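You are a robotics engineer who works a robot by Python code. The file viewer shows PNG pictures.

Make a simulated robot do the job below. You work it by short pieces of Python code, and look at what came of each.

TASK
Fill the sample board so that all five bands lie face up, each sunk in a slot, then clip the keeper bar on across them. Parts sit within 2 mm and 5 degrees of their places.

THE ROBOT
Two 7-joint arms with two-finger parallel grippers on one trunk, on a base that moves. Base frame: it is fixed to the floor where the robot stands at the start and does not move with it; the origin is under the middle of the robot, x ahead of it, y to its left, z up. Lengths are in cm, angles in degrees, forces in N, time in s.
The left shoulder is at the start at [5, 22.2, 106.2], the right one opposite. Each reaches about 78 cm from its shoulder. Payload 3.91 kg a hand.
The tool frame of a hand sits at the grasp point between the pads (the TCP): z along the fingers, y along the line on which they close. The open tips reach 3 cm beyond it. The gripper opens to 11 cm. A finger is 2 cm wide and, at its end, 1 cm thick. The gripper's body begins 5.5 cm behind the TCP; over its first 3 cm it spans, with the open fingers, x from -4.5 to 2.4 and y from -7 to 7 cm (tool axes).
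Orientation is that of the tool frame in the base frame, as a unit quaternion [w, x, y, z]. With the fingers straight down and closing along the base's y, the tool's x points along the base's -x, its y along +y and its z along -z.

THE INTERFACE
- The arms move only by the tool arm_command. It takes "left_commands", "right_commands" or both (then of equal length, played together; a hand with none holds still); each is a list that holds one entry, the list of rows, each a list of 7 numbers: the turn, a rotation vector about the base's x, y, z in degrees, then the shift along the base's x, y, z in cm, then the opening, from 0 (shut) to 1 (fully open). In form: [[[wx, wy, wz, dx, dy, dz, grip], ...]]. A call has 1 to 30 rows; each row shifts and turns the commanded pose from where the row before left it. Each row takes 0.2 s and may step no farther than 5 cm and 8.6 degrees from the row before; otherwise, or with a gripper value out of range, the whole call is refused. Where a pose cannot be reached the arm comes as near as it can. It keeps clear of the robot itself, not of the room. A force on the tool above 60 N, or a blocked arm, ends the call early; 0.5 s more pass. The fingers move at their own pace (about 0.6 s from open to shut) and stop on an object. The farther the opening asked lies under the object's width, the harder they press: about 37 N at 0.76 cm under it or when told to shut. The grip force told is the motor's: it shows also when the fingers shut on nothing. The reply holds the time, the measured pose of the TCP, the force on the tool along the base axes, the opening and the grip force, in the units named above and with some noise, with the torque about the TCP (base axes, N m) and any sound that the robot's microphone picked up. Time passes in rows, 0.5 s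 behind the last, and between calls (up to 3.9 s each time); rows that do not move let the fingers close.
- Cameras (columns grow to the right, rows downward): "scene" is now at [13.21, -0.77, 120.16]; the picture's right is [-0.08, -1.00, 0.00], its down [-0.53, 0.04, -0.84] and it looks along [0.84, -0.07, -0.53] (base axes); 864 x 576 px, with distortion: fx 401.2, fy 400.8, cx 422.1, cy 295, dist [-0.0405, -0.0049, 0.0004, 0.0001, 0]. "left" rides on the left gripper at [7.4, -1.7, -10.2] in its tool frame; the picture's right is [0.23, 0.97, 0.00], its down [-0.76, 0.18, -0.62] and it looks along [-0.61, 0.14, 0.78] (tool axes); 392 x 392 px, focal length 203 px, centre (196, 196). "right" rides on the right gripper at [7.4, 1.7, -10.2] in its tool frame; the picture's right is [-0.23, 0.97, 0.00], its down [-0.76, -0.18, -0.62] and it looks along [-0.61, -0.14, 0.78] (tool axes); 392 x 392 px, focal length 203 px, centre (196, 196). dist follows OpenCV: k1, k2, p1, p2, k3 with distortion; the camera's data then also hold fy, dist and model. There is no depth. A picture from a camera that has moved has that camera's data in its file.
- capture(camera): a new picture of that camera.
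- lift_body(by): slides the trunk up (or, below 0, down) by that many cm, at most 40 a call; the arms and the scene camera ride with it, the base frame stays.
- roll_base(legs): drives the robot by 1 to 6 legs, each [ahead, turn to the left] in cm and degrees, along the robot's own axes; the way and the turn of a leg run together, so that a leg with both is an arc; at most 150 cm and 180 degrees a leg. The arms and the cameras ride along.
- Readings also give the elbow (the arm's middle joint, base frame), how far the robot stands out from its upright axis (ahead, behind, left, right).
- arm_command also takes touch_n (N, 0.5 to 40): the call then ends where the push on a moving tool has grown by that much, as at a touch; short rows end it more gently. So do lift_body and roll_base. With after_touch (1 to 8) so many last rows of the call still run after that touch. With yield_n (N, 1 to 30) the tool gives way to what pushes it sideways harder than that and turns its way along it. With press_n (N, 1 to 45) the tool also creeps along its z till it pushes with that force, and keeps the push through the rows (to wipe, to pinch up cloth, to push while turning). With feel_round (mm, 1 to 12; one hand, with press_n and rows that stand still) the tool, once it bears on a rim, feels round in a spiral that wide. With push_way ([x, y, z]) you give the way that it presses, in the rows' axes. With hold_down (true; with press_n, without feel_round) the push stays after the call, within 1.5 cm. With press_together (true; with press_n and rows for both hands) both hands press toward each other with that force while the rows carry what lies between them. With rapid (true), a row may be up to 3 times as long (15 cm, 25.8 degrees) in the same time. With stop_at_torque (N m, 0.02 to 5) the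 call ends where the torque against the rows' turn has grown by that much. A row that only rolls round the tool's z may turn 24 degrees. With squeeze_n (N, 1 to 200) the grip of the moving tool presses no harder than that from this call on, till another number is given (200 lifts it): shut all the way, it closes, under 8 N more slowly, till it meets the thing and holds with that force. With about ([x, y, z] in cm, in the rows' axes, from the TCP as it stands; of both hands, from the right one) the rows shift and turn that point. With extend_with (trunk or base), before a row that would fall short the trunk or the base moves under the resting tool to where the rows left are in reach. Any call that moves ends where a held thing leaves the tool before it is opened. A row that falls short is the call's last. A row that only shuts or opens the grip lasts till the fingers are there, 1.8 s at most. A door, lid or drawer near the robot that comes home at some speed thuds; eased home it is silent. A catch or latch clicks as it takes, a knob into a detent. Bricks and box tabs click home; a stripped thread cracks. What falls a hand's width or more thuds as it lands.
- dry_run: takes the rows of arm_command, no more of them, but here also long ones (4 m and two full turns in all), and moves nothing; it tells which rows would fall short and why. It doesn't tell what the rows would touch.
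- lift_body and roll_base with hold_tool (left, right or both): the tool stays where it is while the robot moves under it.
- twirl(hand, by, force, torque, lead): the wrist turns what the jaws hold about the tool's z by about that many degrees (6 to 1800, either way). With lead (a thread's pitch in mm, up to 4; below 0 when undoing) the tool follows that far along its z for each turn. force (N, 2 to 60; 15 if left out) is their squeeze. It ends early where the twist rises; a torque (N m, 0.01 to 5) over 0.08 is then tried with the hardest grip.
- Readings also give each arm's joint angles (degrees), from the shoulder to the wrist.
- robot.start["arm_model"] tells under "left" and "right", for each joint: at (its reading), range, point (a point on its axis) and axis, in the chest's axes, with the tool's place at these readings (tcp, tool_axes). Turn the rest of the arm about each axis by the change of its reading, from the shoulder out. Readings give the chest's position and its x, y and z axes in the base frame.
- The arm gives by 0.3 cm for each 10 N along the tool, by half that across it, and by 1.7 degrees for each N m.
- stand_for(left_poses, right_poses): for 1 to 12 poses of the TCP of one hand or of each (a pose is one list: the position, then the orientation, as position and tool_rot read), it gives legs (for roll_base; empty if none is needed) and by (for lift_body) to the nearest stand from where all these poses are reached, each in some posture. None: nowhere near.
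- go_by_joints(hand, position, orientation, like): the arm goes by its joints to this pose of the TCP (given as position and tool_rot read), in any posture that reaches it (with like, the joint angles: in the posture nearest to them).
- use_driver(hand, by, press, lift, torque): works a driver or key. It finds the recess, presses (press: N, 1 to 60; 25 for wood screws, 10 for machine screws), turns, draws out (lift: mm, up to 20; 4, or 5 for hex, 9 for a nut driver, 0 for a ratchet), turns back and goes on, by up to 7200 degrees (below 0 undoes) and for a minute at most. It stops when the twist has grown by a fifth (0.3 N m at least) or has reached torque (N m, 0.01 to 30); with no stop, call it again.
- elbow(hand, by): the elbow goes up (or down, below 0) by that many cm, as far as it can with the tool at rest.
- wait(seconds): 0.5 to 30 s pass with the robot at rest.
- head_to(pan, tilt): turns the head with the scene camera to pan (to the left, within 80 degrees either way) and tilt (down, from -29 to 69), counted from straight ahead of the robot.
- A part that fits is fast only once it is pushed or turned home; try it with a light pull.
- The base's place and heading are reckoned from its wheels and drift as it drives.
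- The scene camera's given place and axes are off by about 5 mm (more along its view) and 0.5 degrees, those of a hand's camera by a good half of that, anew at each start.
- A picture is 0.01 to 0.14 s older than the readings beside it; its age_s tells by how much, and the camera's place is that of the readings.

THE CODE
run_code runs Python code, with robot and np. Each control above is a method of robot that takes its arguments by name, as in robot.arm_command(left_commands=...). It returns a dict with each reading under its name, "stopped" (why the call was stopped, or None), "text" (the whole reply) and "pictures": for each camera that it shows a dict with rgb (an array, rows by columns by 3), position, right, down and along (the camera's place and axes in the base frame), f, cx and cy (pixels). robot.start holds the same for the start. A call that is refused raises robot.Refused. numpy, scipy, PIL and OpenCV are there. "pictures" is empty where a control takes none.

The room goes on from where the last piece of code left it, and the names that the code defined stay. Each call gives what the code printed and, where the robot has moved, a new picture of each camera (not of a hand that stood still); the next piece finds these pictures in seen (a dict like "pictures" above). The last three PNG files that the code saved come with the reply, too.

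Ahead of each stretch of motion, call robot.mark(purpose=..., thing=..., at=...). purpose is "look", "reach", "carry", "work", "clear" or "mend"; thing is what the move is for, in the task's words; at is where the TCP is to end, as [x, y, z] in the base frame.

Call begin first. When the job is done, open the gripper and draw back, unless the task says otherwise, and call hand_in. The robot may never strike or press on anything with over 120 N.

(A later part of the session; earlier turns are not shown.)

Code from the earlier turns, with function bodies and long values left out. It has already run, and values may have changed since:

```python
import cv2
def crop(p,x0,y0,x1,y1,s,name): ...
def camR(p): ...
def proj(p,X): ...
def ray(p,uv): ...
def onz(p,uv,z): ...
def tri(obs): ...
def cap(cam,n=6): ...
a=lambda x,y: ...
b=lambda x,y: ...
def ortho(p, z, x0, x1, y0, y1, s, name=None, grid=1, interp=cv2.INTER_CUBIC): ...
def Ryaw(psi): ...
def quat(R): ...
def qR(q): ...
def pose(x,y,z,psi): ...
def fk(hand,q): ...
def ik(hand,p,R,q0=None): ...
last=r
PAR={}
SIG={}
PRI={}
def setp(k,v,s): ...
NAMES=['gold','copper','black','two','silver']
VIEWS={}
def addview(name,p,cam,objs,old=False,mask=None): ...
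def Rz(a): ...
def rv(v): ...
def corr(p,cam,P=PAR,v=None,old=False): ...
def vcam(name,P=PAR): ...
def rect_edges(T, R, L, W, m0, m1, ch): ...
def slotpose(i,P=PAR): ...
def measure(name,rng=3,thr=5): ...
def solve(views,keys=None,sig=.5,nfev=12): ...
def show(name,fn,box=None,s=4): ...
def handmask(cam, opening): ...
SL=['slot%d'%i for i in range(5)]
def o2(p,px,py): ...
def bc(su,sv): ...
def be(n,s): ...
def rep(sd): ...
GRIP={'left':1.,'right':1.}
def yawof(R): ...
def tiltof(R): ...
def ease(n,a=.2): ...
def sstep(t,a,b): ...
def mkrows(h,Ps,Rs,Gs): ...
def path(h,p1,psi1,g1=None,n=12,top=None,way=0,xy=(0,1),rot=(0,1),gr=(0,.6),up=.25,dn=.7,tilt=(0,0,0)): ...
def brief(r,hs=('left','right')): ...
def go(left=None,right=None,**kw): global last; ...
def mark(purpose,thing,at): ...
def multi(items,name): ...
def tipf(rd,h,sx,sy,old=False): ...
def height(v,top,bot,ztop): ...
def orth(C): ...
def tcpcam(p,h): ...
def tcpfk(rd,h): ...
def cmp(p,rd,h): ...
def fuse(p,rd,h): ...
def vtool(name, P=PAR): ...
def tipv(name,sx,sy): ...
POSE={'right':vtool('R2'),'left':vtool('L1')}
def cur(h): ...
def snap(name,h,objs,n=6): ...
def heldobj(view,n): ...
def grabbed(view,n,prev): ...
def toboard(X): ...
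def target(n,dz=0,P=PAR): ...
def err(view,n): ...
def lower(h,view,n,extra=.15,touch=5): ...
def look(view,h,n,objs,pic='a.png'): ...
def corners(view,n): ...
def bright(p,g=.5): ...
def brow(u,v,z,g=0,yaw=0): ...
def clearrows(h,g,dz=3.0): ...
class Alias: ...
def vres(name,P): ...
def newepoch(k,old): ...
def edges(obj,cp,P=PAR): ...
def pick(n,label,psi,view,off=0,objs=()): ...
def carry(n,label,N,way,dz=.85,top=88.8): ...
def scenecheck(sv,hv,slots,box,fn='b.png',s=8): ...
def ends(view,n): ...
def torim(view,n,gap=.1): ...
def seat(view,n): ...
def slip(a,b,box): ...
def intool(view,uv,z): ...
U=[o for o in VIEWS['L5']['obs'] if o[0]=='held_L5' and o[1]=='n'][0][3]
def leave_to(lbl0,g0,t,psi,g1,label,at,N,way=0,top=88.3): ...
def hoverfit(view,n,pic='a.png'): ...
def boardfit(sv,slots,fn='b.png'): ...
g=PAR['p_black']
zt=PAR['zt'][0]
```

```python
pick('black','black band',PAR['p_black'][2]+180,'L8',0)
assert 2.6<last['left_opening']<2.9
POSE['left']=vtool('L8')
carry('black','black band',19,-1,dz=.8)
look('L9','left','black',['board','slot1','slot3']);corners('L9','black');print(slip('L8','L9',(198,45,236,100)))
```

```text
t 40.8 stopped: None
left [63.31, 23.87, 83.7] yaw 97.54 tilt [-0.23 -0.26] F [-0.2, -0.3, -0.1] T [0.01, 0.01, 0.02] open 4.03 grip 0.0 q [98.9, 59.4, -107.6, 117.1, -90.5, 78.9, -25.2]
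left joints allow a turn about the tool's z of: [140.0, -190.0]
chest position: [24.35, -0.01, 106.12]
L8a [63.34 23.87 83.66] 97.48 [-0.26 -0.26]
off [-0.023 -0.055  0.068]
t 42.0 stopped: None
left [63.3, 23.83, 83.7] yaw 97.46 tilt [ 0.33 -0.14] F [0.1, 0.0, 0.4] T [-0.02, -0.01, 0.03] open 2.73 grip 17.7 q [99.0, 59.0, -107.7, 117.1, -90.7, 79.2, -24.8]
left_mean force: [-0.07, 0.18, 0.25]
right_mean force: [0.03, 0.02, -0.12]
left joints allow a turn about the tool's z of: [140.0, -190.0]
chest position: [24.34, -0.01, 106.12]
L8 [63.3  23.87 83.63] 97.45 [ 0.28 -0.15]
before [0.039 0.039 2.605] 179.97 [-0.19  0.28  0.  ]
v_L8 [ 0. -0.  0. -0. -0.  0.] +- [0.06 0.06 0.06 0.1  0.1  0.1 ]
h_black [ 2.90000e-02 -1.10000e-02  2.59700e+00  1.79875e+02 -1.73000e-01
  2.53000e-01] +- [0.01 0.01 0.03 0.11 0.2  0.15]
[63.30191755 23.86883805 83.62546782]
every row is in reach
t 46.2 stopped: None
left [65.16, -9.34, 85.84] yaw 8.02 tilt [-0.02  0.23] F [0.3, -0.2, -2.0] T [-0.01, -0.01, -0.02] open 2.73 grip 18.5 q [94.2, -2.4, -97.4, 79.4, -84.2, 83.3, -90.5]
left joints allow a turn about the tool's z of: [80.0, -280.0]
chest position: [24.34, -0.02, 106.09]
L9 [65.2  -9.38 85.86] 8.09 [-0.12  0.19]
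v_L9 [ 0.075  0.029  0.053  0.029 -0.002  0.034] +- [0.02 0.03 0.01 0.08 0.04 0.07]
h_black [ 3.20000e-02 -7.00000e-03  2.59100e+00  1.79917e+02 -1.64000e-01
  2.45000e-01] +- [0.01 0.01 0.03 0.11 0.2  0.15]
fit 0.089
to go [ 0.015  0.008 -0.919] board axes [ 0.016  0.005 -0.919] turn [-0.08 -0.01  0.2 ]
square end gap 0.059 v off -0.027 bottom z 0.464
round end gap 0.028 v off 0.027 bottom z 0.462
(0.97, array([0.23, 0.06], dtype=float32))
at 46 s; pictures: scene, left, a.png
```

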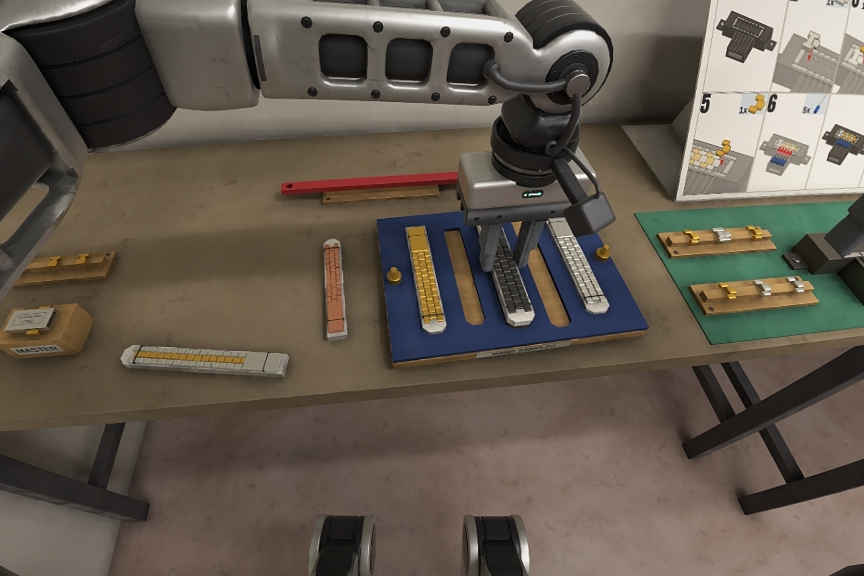

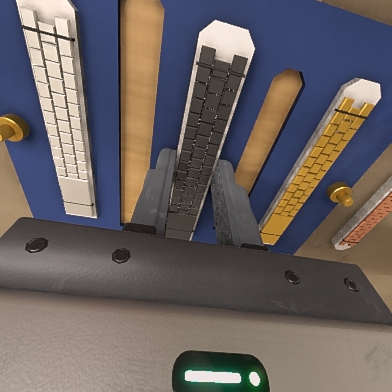

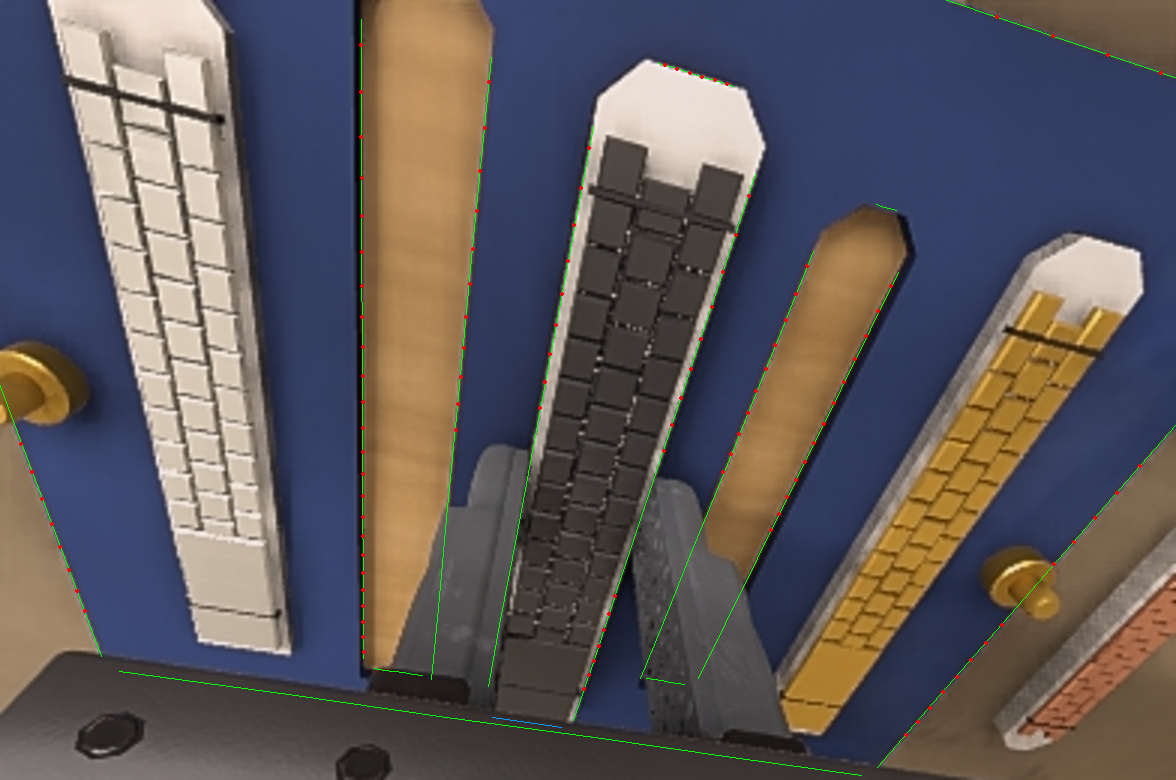

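```python
def finish(n,v0,v1,v2,objs,sv,sslots,box):
    torim(v0,n)
    look(v1,'left',n,objs);corners(v1,n)
    c,yw,zm=ends(v1,n)
    if abs(c[0])<.05 and abs(c[1])<.05:
        seat(v1,n);SIG['h_'+n][5]=3
        look(v2,'left',n,objs);corners(v2,n)
        scenecheck(sv,v2,sslots,box)
    else: scenecheck(sv,v1,sslots,box)
measure('L9',1.5,2.5);solve(['L9'],['v_L9','h_black']);corners('L9','black')
finish('black','L9','L10','L11',['board','slot1','slot3'],'S10',['slot1','slot3'],(450,205,580,345))
```

```text
square end gap 0.058 v off -0.029 bottom z 0.463
round end gap 0.029 v off 0.027 bottom z 0.463
t 47.0 stopped: None
left [65.15, -9.36, 85.3] yaw 8.14 tilt [-0.02  0.23] F [0.6, -1.1, -2.0] T [0.01, 0.03, -0.02] open 2.73 grip 18.6 q [93.8, -2.5, -97.7, 79.3, -84.6, 82.9, -90.5]
left joints allow a turn about the tool's z of: [80.0, -280.0]
chest position: [24.35, -0.02, 106.09]
L10 [65.19 -9.39 85.38] 8.14 [-0.05  0.26]
v_L10 [ 0.082  0.051  0.089  0.008 -0.076  0.038] +- [0.02 0.03 0.01 0.08 0.04 0.07]
h_black [ 3.3000e-02 -7.0000e-03  2.5910e+00  1.7991e+02 -1.6500e-01  2.4500e-01] +- [0.01 0.01 0.03 0.11 0.2  0.15]
fit 0.1
to go [-0.016  0.008 -0.431] board axes [-0.014  0.011 -0.431] turn [-0.11 -0.04  0.2 ]
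square end gap 0.030 v off -0.031 bottom z -0.027
round end gap 0.057 v off 0.024 bottom z -0.022
t 48.8 stopped: stopped in row 5 (left hand): the force on the tool changed by as much as was asked; the commanded pose now lies on the row's line, as far along as the tool got
left [65.15, -9.28, 85.06] yaw 8.49 tilt [-0.13  0.22] F [0.5, 0.7, 0.6] T [-0.03, 0.05, 0.0] open 2.73 grip 18.3 q [93.4, -2.4, -97.9, 79.4, -84.8, 82.5, -90.0]
left joints allow a turn about the tool's z of: [80.0, -280.0]
chest position: [24.34, -0.02, 106.08]
stopped in row 5 (left hand): the force on the tool changed by as much as was asked; the commanded pose now lies on the row's line, as far along as the tool got
L11 [65.19 -9.32 85.04] 8.51 [-0.21  0.25]
v_L11 [ 0.007  0.014  0.033  0.022 -0.013  0.011] +- [0.02 0.02 0.01 0.08 0.05 0.07]
h_black [ 2.80000e-02 -5.00000e-03  2.60300e+00  1.79989e+02 -1.84000e-01
 -5.50000e-02] +- [0.01 0.01 0.03 0.17 0.2  0.74]
fit 0.083
to go [ 0.003  0.01  -0.095] board axes [ 0.005  0.009 -0.095] turn [ 0.05 -0.35 -0.31]
square end gap 0.070 v off 0.034 bottom z -0.410
round end gap 0.018 v off -0.052 bottom z -0.312
v_S10 [-0.007 -0.005  0.008  0.    -0.011 -0.012] +- [0.03 0.03 0.02 0.04 0.04 0.04]
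at 49 s; pictures: scene, left, a.png, b.png
```

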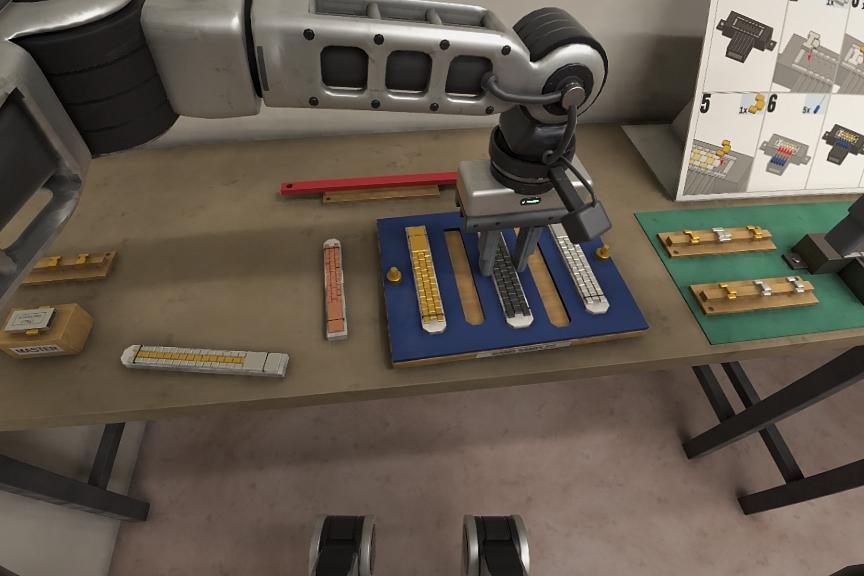

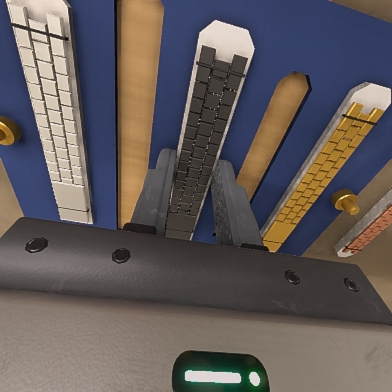

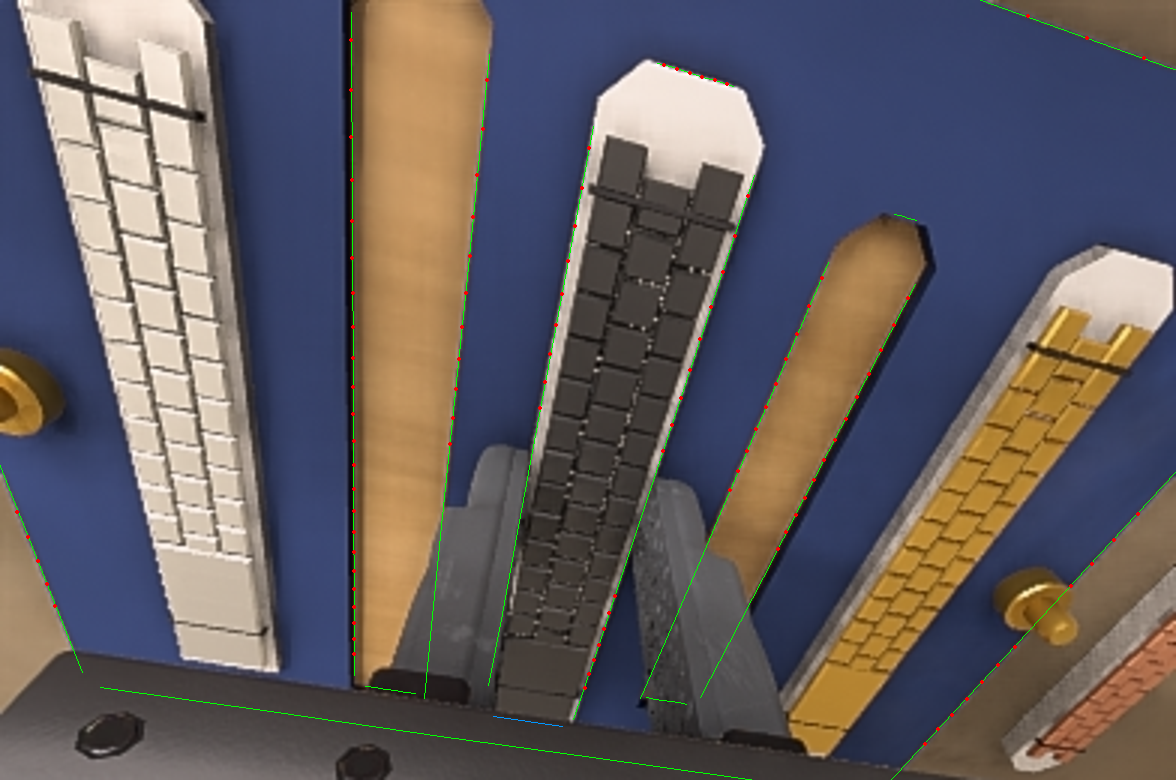

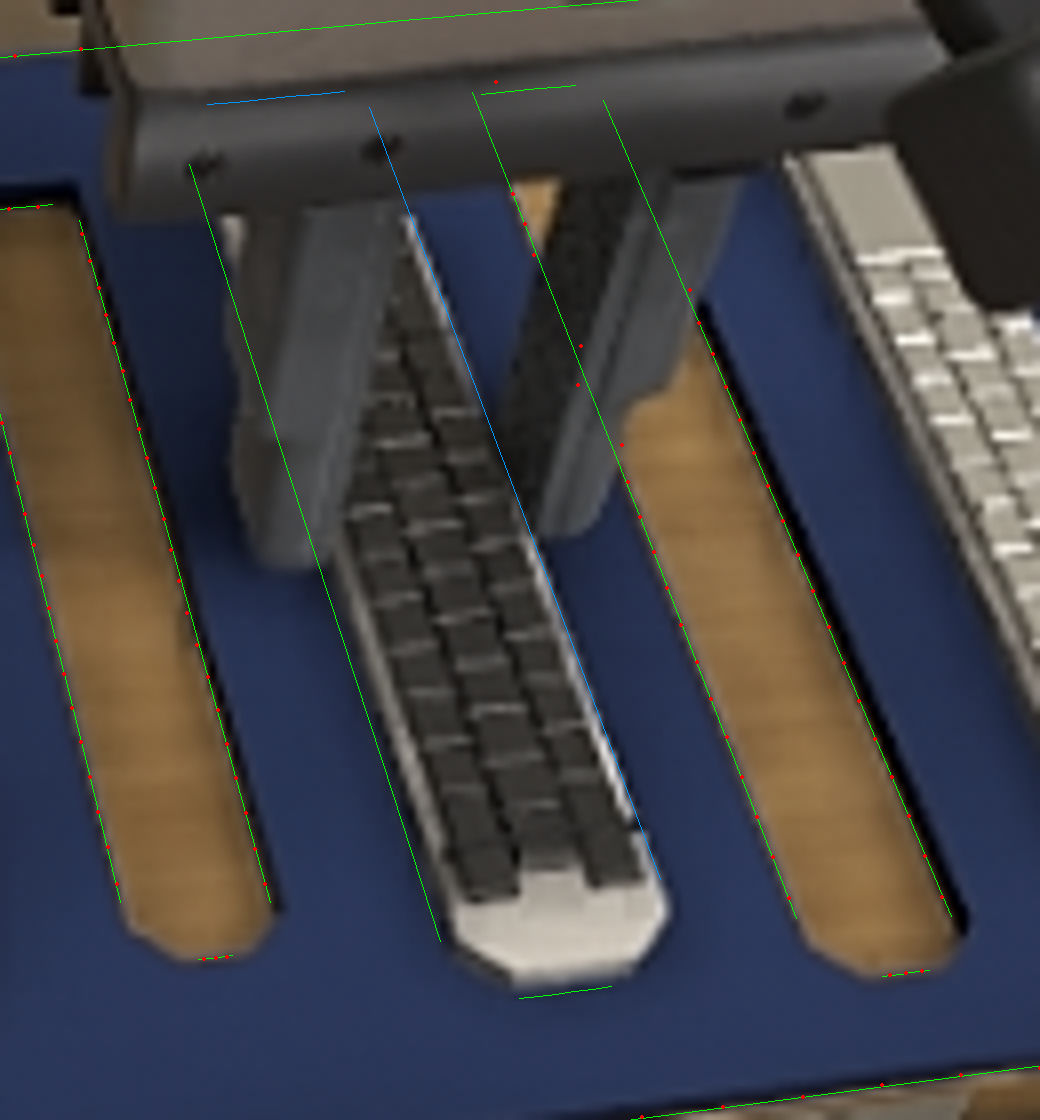

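```python
g=PAR['p_two']
leave_to('black band',.284,[g[0],g[1],zt+6.2],g[2],.31,'two-tone band',[g[0],g[1],zt+3.5],16)
hoverfit('L12','two');boardfit('S11',['slot1','slot3'])
```

```text
every row is in reach
t 50.2 stopped: None
left [65.09, -9.48, 87.45] yaw 8.49 tilt [-0.13  0.22] F [-0.2, 0.3, 0.4] T [-0.01, -0.01, -0.02] open 3.18 grip 0.0 q [95.6, -2.3, -96.0, 79.3, -83.0, 84.7, -90.1]
left joints allow a turn about the tool's z of: [80.0, -280.0]
chest position: [24.34, -0.02, 106.09]
t 53.4 stopped: None
left [54.05, 21.8, 86.51] yaw 87.08 tilt [-0.17 -0.16] F [-0.2, 0.4, -0.6] T [0.01, 0.0, 0.0] open 3.46 grip 0.0 q [100.2, 66.3, -102.7, 138.4, -89.8, 84.4, -21.1]
left joints allow a turn about the tool's z of: [150.0, -190.0]
chest position: [24.34, -0.02, 106.16]
L12 [54.02 21.81 86.46] 87.08 [-0.23 -0.12]
v_L12 [ 0.001  0.011 -0.019 -0.005 -0.002  0.   ] +- [0.06 0.05 0.05 0.09 0.1  0.1 ]
p_two [54.08  21.819 86.945] +- [0.07 0.07 0.14]
d_two [16.913  2.187] +- [0.03 0.01]
board moved [-0.009  0.003 -0.017]
at 53 s; pictures: scene, left, a.png, b.png
```

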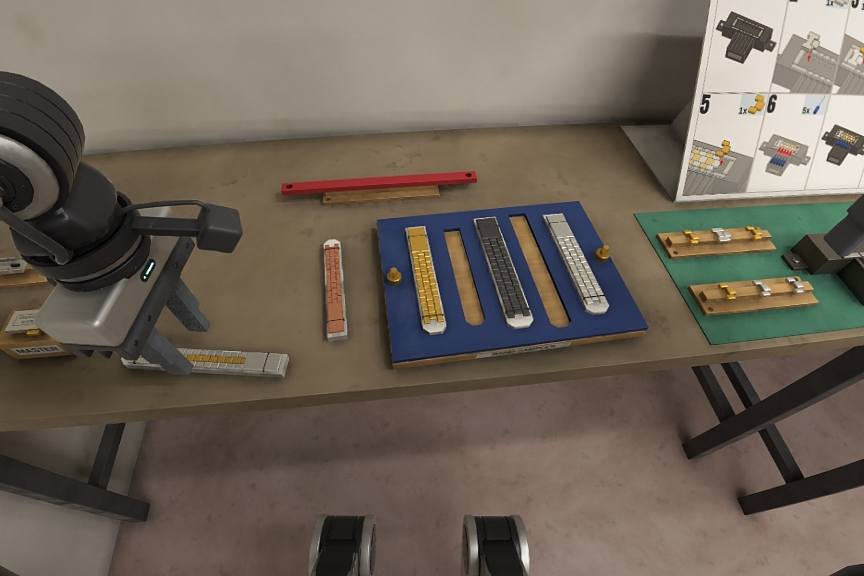

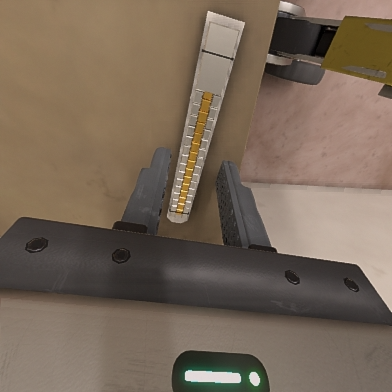

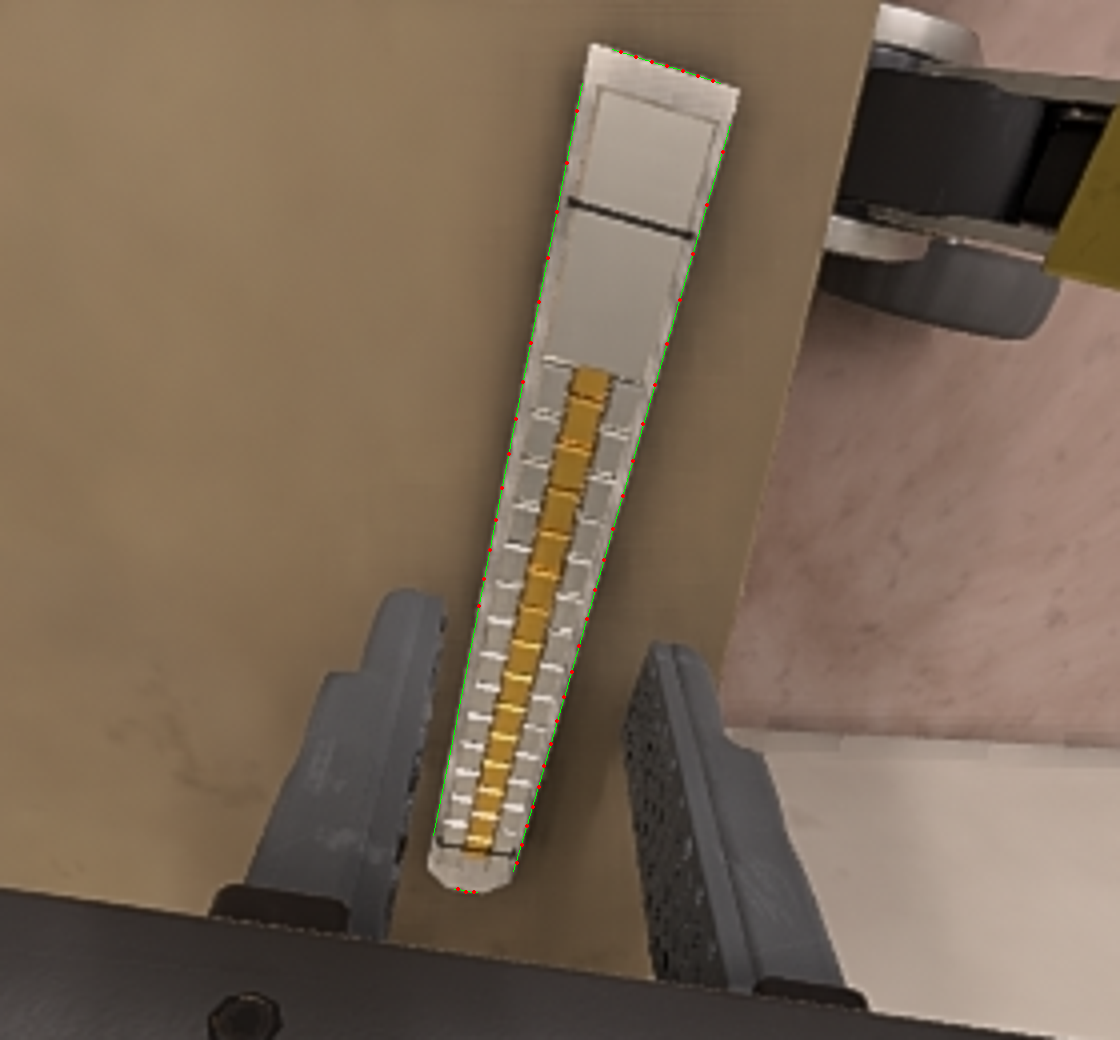

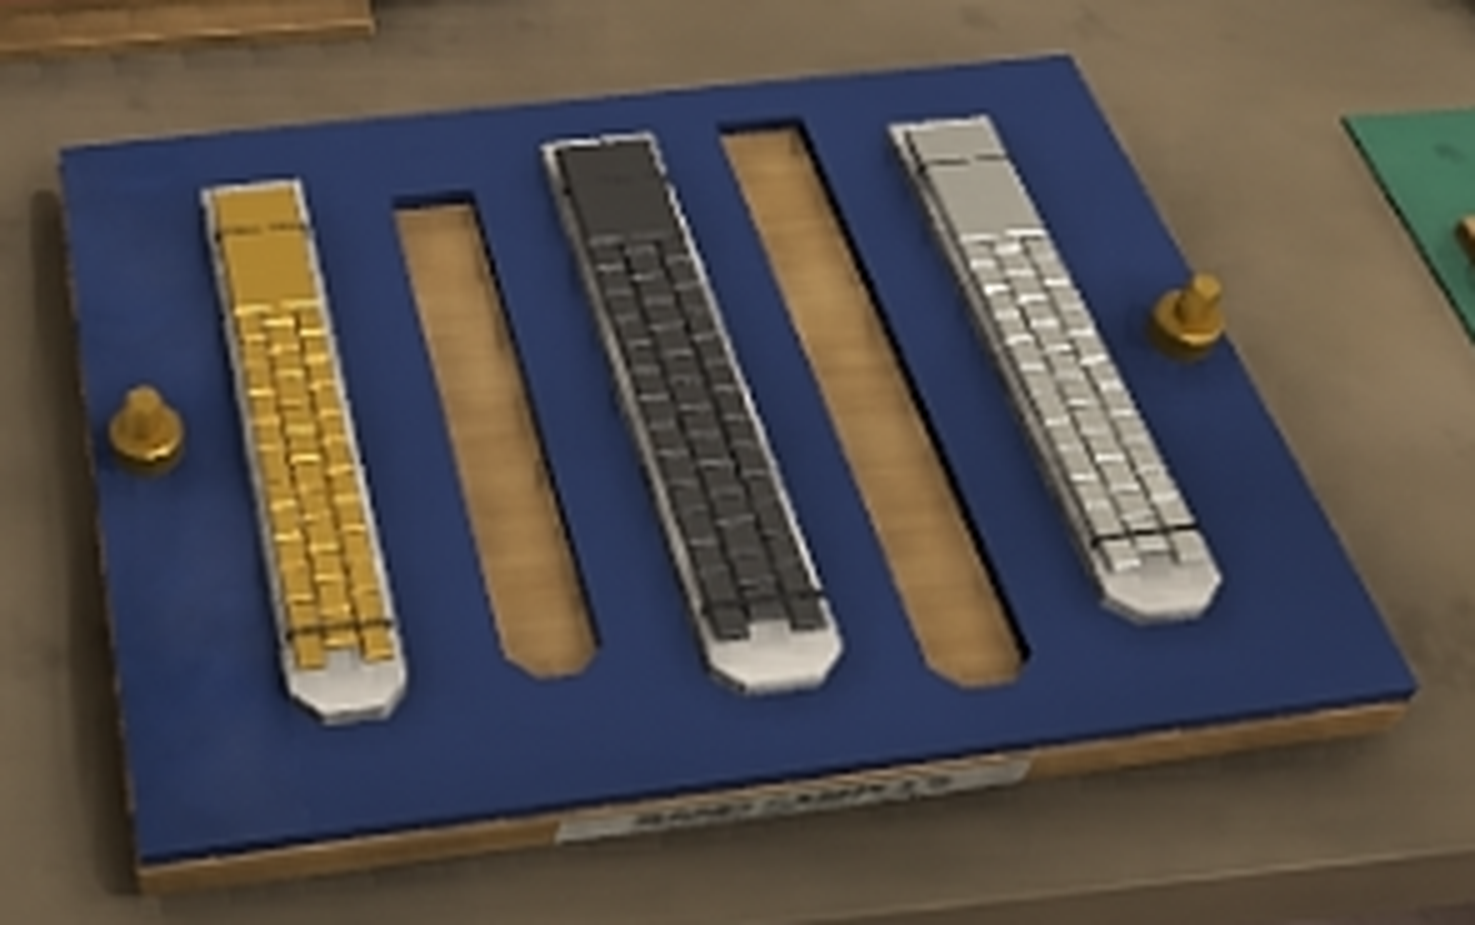

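```python
pick('two','two-tone band',PAR['p_two'][2],'L13',-.3)
assert 2.0<last['left_opening']<2.3
POSE['left']=vtool('L13')
carry('two','two-tone band',20,1,dz=.85)
look('L14','left','two',['board','slot1']);corners('L14','two');print(slip('L13','L14',(200,45,230,100)))
scenecheck('S12','L14',['slot1'],(480,195,620,345))
```

```text
t 55.1 stopped: None
left [54.1, 21.52, 83.54] yaw 86.92 tilt [-0.17 -0.16] F [0.1, -0.5, -0.7] T [0.01, -0.01, -0.01] open 3.46 grip 0.1 q [97.9, 64.5, -107.3, 137.7, -95.2, 80.5, -19.7]
left joints allow a turn about the tool's z of: [150.0, -190.0]
chest position: [24.34, -0.02, 106.11]
L13a [54.16 21.45 83.51] 86.92 [-0.16 -0.1 ]
off [-0.064  0.127  0.055]
t 56.2 stopped: None
left [54.1, 21.53, 83.57] yaw 87.00 tilt [-0.08 -0.08] F [-0.5, -0.1, -0.2] T [0.04, 0.03, 0.03] open 2.18 grip 17.9 q [97.9, 64.4, -107.2, 137.7, -95.2, 80.7, -19.6]
left_mean force: [-0.22, 0.11, 0.24]
right_mean force: [0.13, -0.04, -0.16]
left joints allow a turn about the tool's z of: [150.0, -190.0]
chest position: [24.34, -0.01, 106.11]
L13 [54.14 21.44 83.56] 86.98 [-0.07 -0.07]
before [-0.43   0.076  2.617] -0.04 [ 0.11 -0.15  0.  ]
v_L13 [-0.    -0.     0.     0.001 -0.    -0.   ] +- [0.06 0.06 0.06 0.1  0.1  0.1 ]
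h_two [-0.39  -0.007  2.628 -0.211  0.134 -0.171] +- [0.01 0.01 0.03 0.14 0.2  0.15]
[54.14289576 21.43540847 83.556033  ]
every row is in reach
t 60.5 stopped: None
left [66.21, -13.54, 85.73] yaw -171.98 tilt [0. 0.] F [-0.7, -0.1, -1.3] T [-0.01, 0.01, -0.05] open 2.14 grip 17.6 q [97.3, -12.3, -102.3, 66.4, -77.7, 80.3, 85.2]
left joints allow a turn about the tool's z of: [250.0, -90.0]
chest position: [24.35, -0.02, 106.12]
L14 [ 66.17 -13.56  85.79] -171.91 [ 0.01 -0.02]
v_L14 [-0.065  0.099 -0.014 -0.03   0.043 -0.01 ] +- [0.03 0.02 0.01 0.07 0.07 0.06]
h_two [-0.384 -0.008  2.609 -0.097  0.088 -0.133] +- [0.01 0.01 0.03 0.1  0.2  0.15]
fit 0.017
to go [ 0.111 -0.069 -0.936] board axes [ 0.1   -0.084 -0.936] turn [ 0.13 -0.12  0.15]
square end gap 0.150 v off 0.056 bottom z 0.461
round end gap -0.067 v off 0.100 bottom z 0.501
Traceback (most recent call last):
  File "code37", line 6, in <module>
    look('L14','left','two',['board','slot1']);corners('L14','two');print(slip('L13','L14',(200,45,230,100)))
                                                                          ~~~~^^^^^^^^^^^^^^^^^^^^^^^^^^^^^^
  File "code31", line 4, in slip
    cc,M=cv2.findTransformECC(A,B,np.eye(2,3,dtype=np.float32),cv2.MOTION_TRANSLATION,(3,100,1e-6),None,1);return round(cc,2),M[:,2].round(2)
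         ~~~~~~~~~~~~~~~~~~~~^^^^^^^^^^^^^^^^^^^^^^^^^^^^^^^^^^^^^^^^^^^^^^^^^^^^^^^^^^^^^^^^^^^^^^^^^^^^^
cv2.error: OpenCV(4.12.0) /io/opencv/modules/video/src/ecc.cpp:589: error: (-7:Iterations do not converge) The algorithm stopped before its convergence. The correlation is going to be minimized. Images may be uncorrelated or non-overlapped in function 'findTransformECC'
at 61 s; pictures: scene, left, a.png
```

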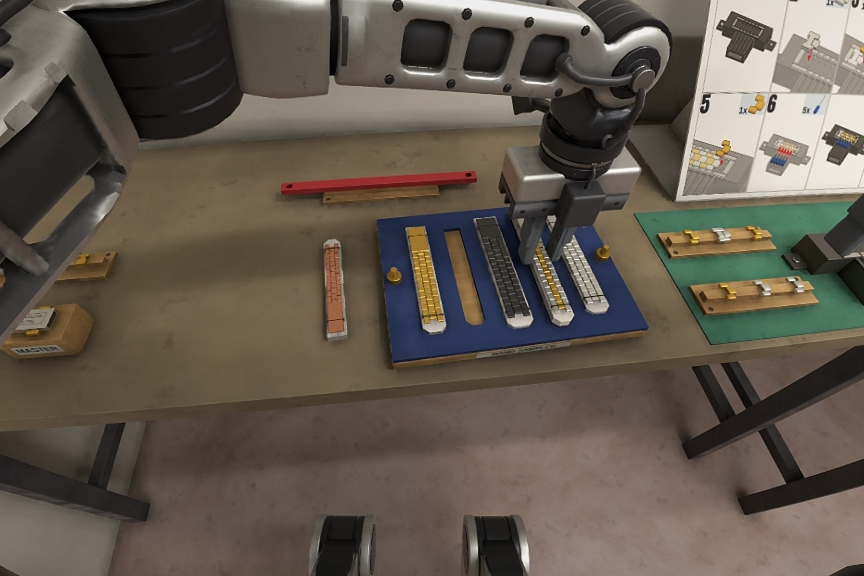

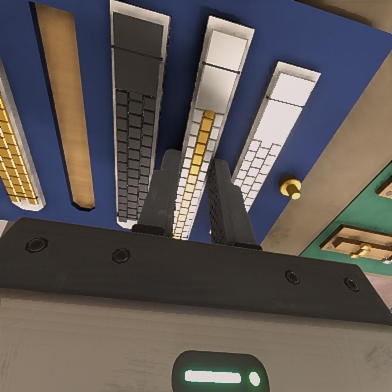

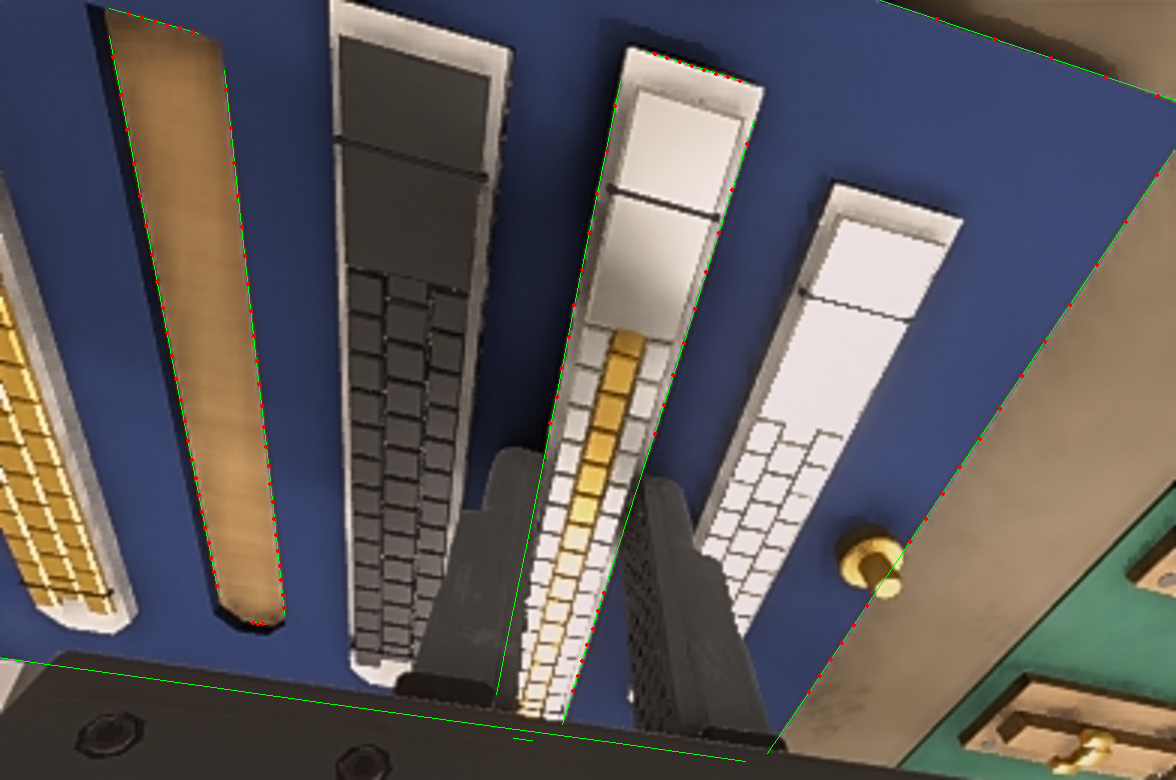

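```python
c,yw,zm=ends('L14','two');c[0]+=.015;dz=.18-zm
go(left=[brow(-c[0]*.7,-c[1]*.7,dz*.5,0,-yw*.7),brow(-c[0]*.3,-c[1]*.3,dz*.5,0,-yw*.3)],touch_n=5)
look('L15','left','two',['board','slot1']);corners('L15','two')
scenecheck('S12','L15',['slot1'],(480,195,620,345))
```

```text
t 61.3 stopped: None
left [66.18, -13.75, 85.41] yaw -171.98 tilt [0. 0.] F [0.0, 0.5, -0.8] T [0.0, -0.02, 0.01] open 2.14 grip 17.9 q [96.9, -12.7, -102.6, 65.7, -77.9, 80.1, 84.9]
left joints allow a turn about the tool's z of: [250.0, -90.0]
chest position: [24.34, -0.02, 106.12]
L15 [ 66.22 -13.77  85.5 ] -171.92 [ 0.01 -0.03]
v_L15 [-0.104  0.05  -0.034 -0.03   0.019 -0.034] +- [0.03 0.02 0.01 0.07 0.06 0.06]
h_two [-0.384 -0.005  2.612 -0.114  0.096 -0.141] +- [0.01 0.01 0.03 0.1  0.2  0.15]
fit 0.028
to go [ 0.028  0.079 -0.626] board axes [ 0.038  0.074 -0.626] turn [ 0.11 -0.12  0.17]
square end gap 0.089 v off -0.103 bottom z 0.151
round end gap -0.005 v off -0.054 bottom z 0.192
v_S12 [-0.006 -0.004  0.007  0.008 -0.015 -0.012] +- [0.03 0.03 0.03 0.04 0.04 0.05]
at 61 s; pictures: scene, left, a.png, b.png
```

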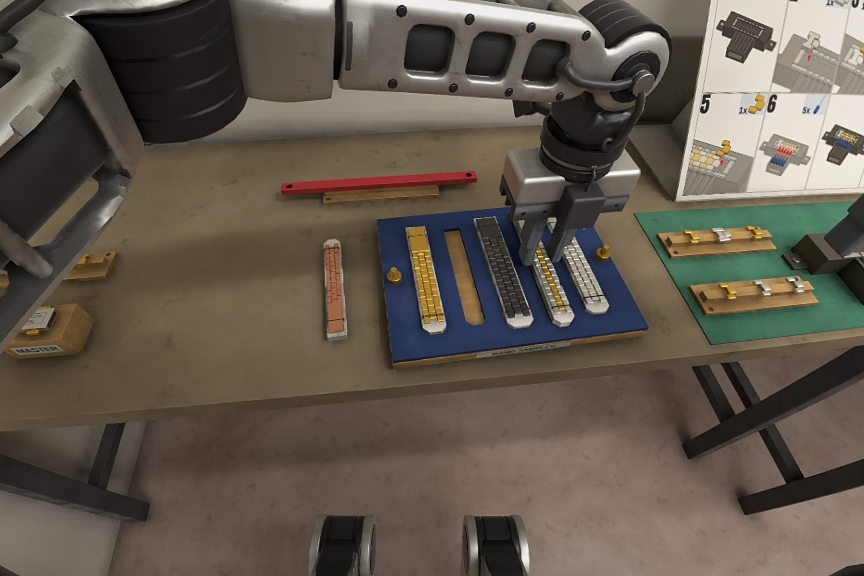

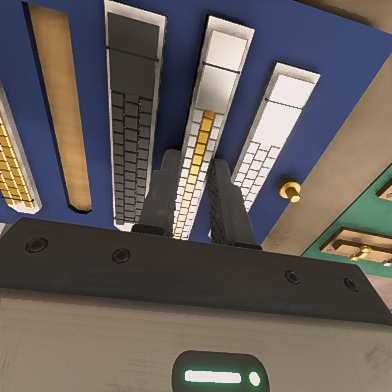

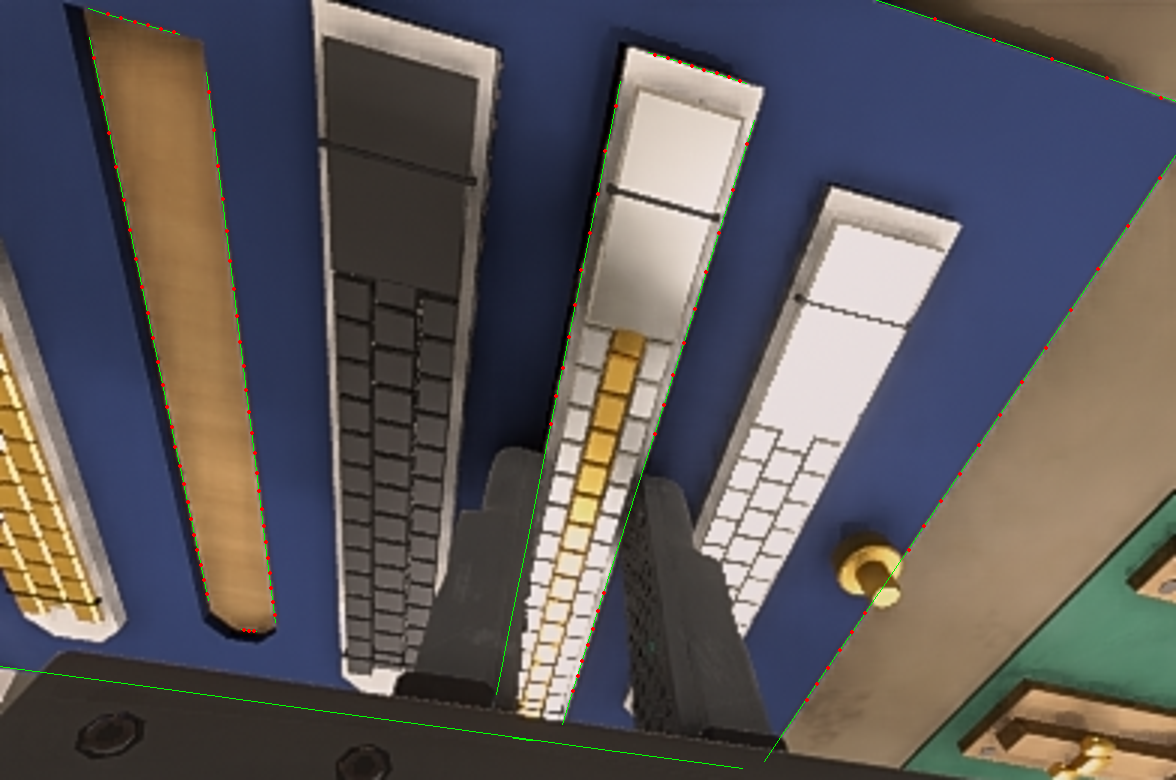

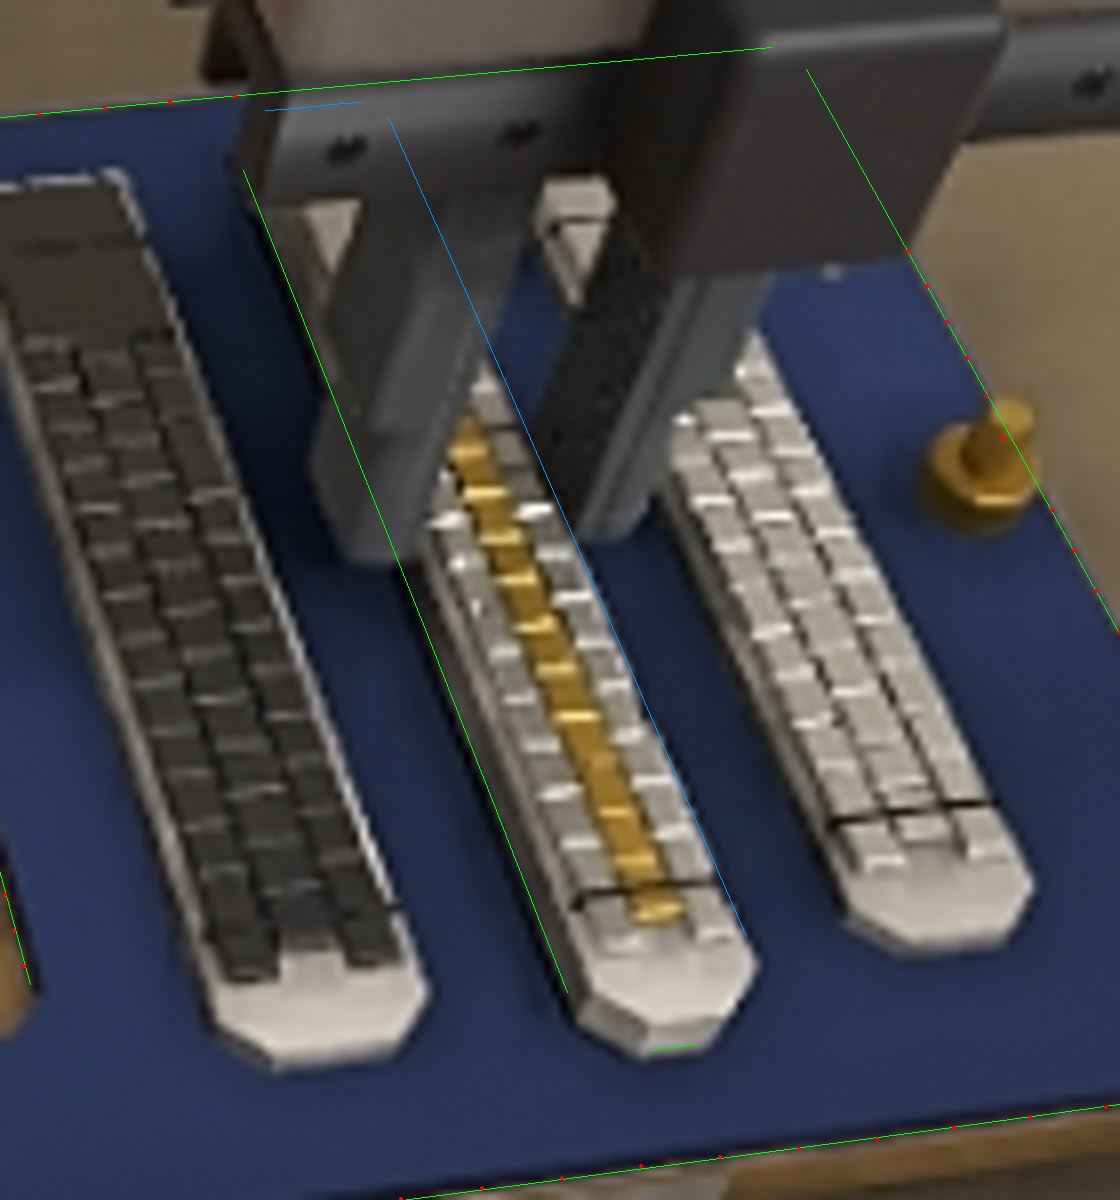

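```python
go(left=[brow(.04,.07,-.08,0,.05)],touch_n=5)
look('L16','left','two',['board','slot1']);corners('L16','two')
c,yw,zm=ends('L16','two')
def seat(view,n,k=.5):
    c,yw,zm=ends(view,n);dz=-(c[2]+PAR['depth'][0]+.12)
    return go(left=[brow(-c[0]*k,-c[1]*k,dz/4)]+[brow(0,0,dz/4)]*3,touch_n=6)
if abs(c[0])<.05 and abs(c[1])<.05:
    seat('L16','two');SIG['h_two'][5]=3
    look('L17','left','two',['board','slot1']);corners('L17','two')
    scenecheck('S13','L17',['slot1'],(480,195,620,345))
```

```text
t 61.9 stopped: None
left [66.27, -13.61, 85.54] yaw -171.40 tilt [0.11 0.01] F [0.7, 0.3, -1.0] T [0.01, -0.01, 0.04] open 2.14 grip 17.8 q [97.0, -12.5, -102.6, 66.0, -77.9, 80.0, 85.5]
left joints allow a turn about the tool's z of: [250.0, -90.0]
chest position: [24.35, -0.01, 106.12]
L16 [ 66.22 -13.59  85.49] -171.39 [ 0.05 -0.01]
v_L16 [-0.015  0.047  0.008 -0.048 -0.026  0.073] +- [0.03 0.02 0.01 0.08 0.07 0.06]
h_two [-0.384 -0.004  2.616 -0.123  0.105 -0.148] +- [0.01 0.01 0.03 0.1  0.2  0.15]
fit 0.011
to go [ 0.03  -0.014 -0.583] board axes [ 0.028 -0.018 -0.583] turn [ 0.12 -0.16 -0.24]
square end gap 0.080 v off 0.047 bottom z 0.103
round end gap 0.003 v off -0.024 bottom z 0.154
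t 63.5 stopped: stopped in row 4 (left hand): the force on the tool changed by as much as was asked; the commanded pose now lies on the row's line, as far along as the tool got
left [66.25, -13.59, 85.08] yaw -171.40 tilt [0.11 0.01] F [-0.3, 0.7, 0.3] T [0.01, -0.01, 0.05] open 2.14 grip 17.7 q [96.5, -12.6, -103.0, 65.7, -78.2, 79.6, 85.3]
left joints allow a turn about the tool's z of: [250.0, -90.0]
chest position: [24.34, -0.01, 106.12]
stopped in row 4 (left hand): the force on the tool changed by as much as was asked; the commanded pose now lies on the row's line, as far along as the tool got
L17 [ 66.29 -13.59  85.02] -171.43 [ 0.05 -0.02]
v_L17 [-0.017  0.062  0.022 -0.021  0.032  0.011] +- [0.03 0.02 0.01 0.07 0.06 0.06]
h_two [-3.810e-01 -2.000e-03  2.619e+00 -2.510e-01  1.140e-01 -6.170e-01] +- [0.01 0.01 0.03 0.15 0.2  0.76]
fit 0.014
to go [-0.058 -0.004 -0.105] board axes [-0.058  0.004 -0.105] turn [ 0.19 -0.58 -0.16]
square end gap 0.020 v off 0.012 bottom z -0.436
round end gap 0.064 v off -0.035 bottom z -0.258
v_S13 [-0.006 -0.004  0.     0.006 -0.004 -0.014] +- [0.03 0.03 0.03 0.04 0.04 0.05]
at 64 s; pictures: scene, left, a.png, b.png
```

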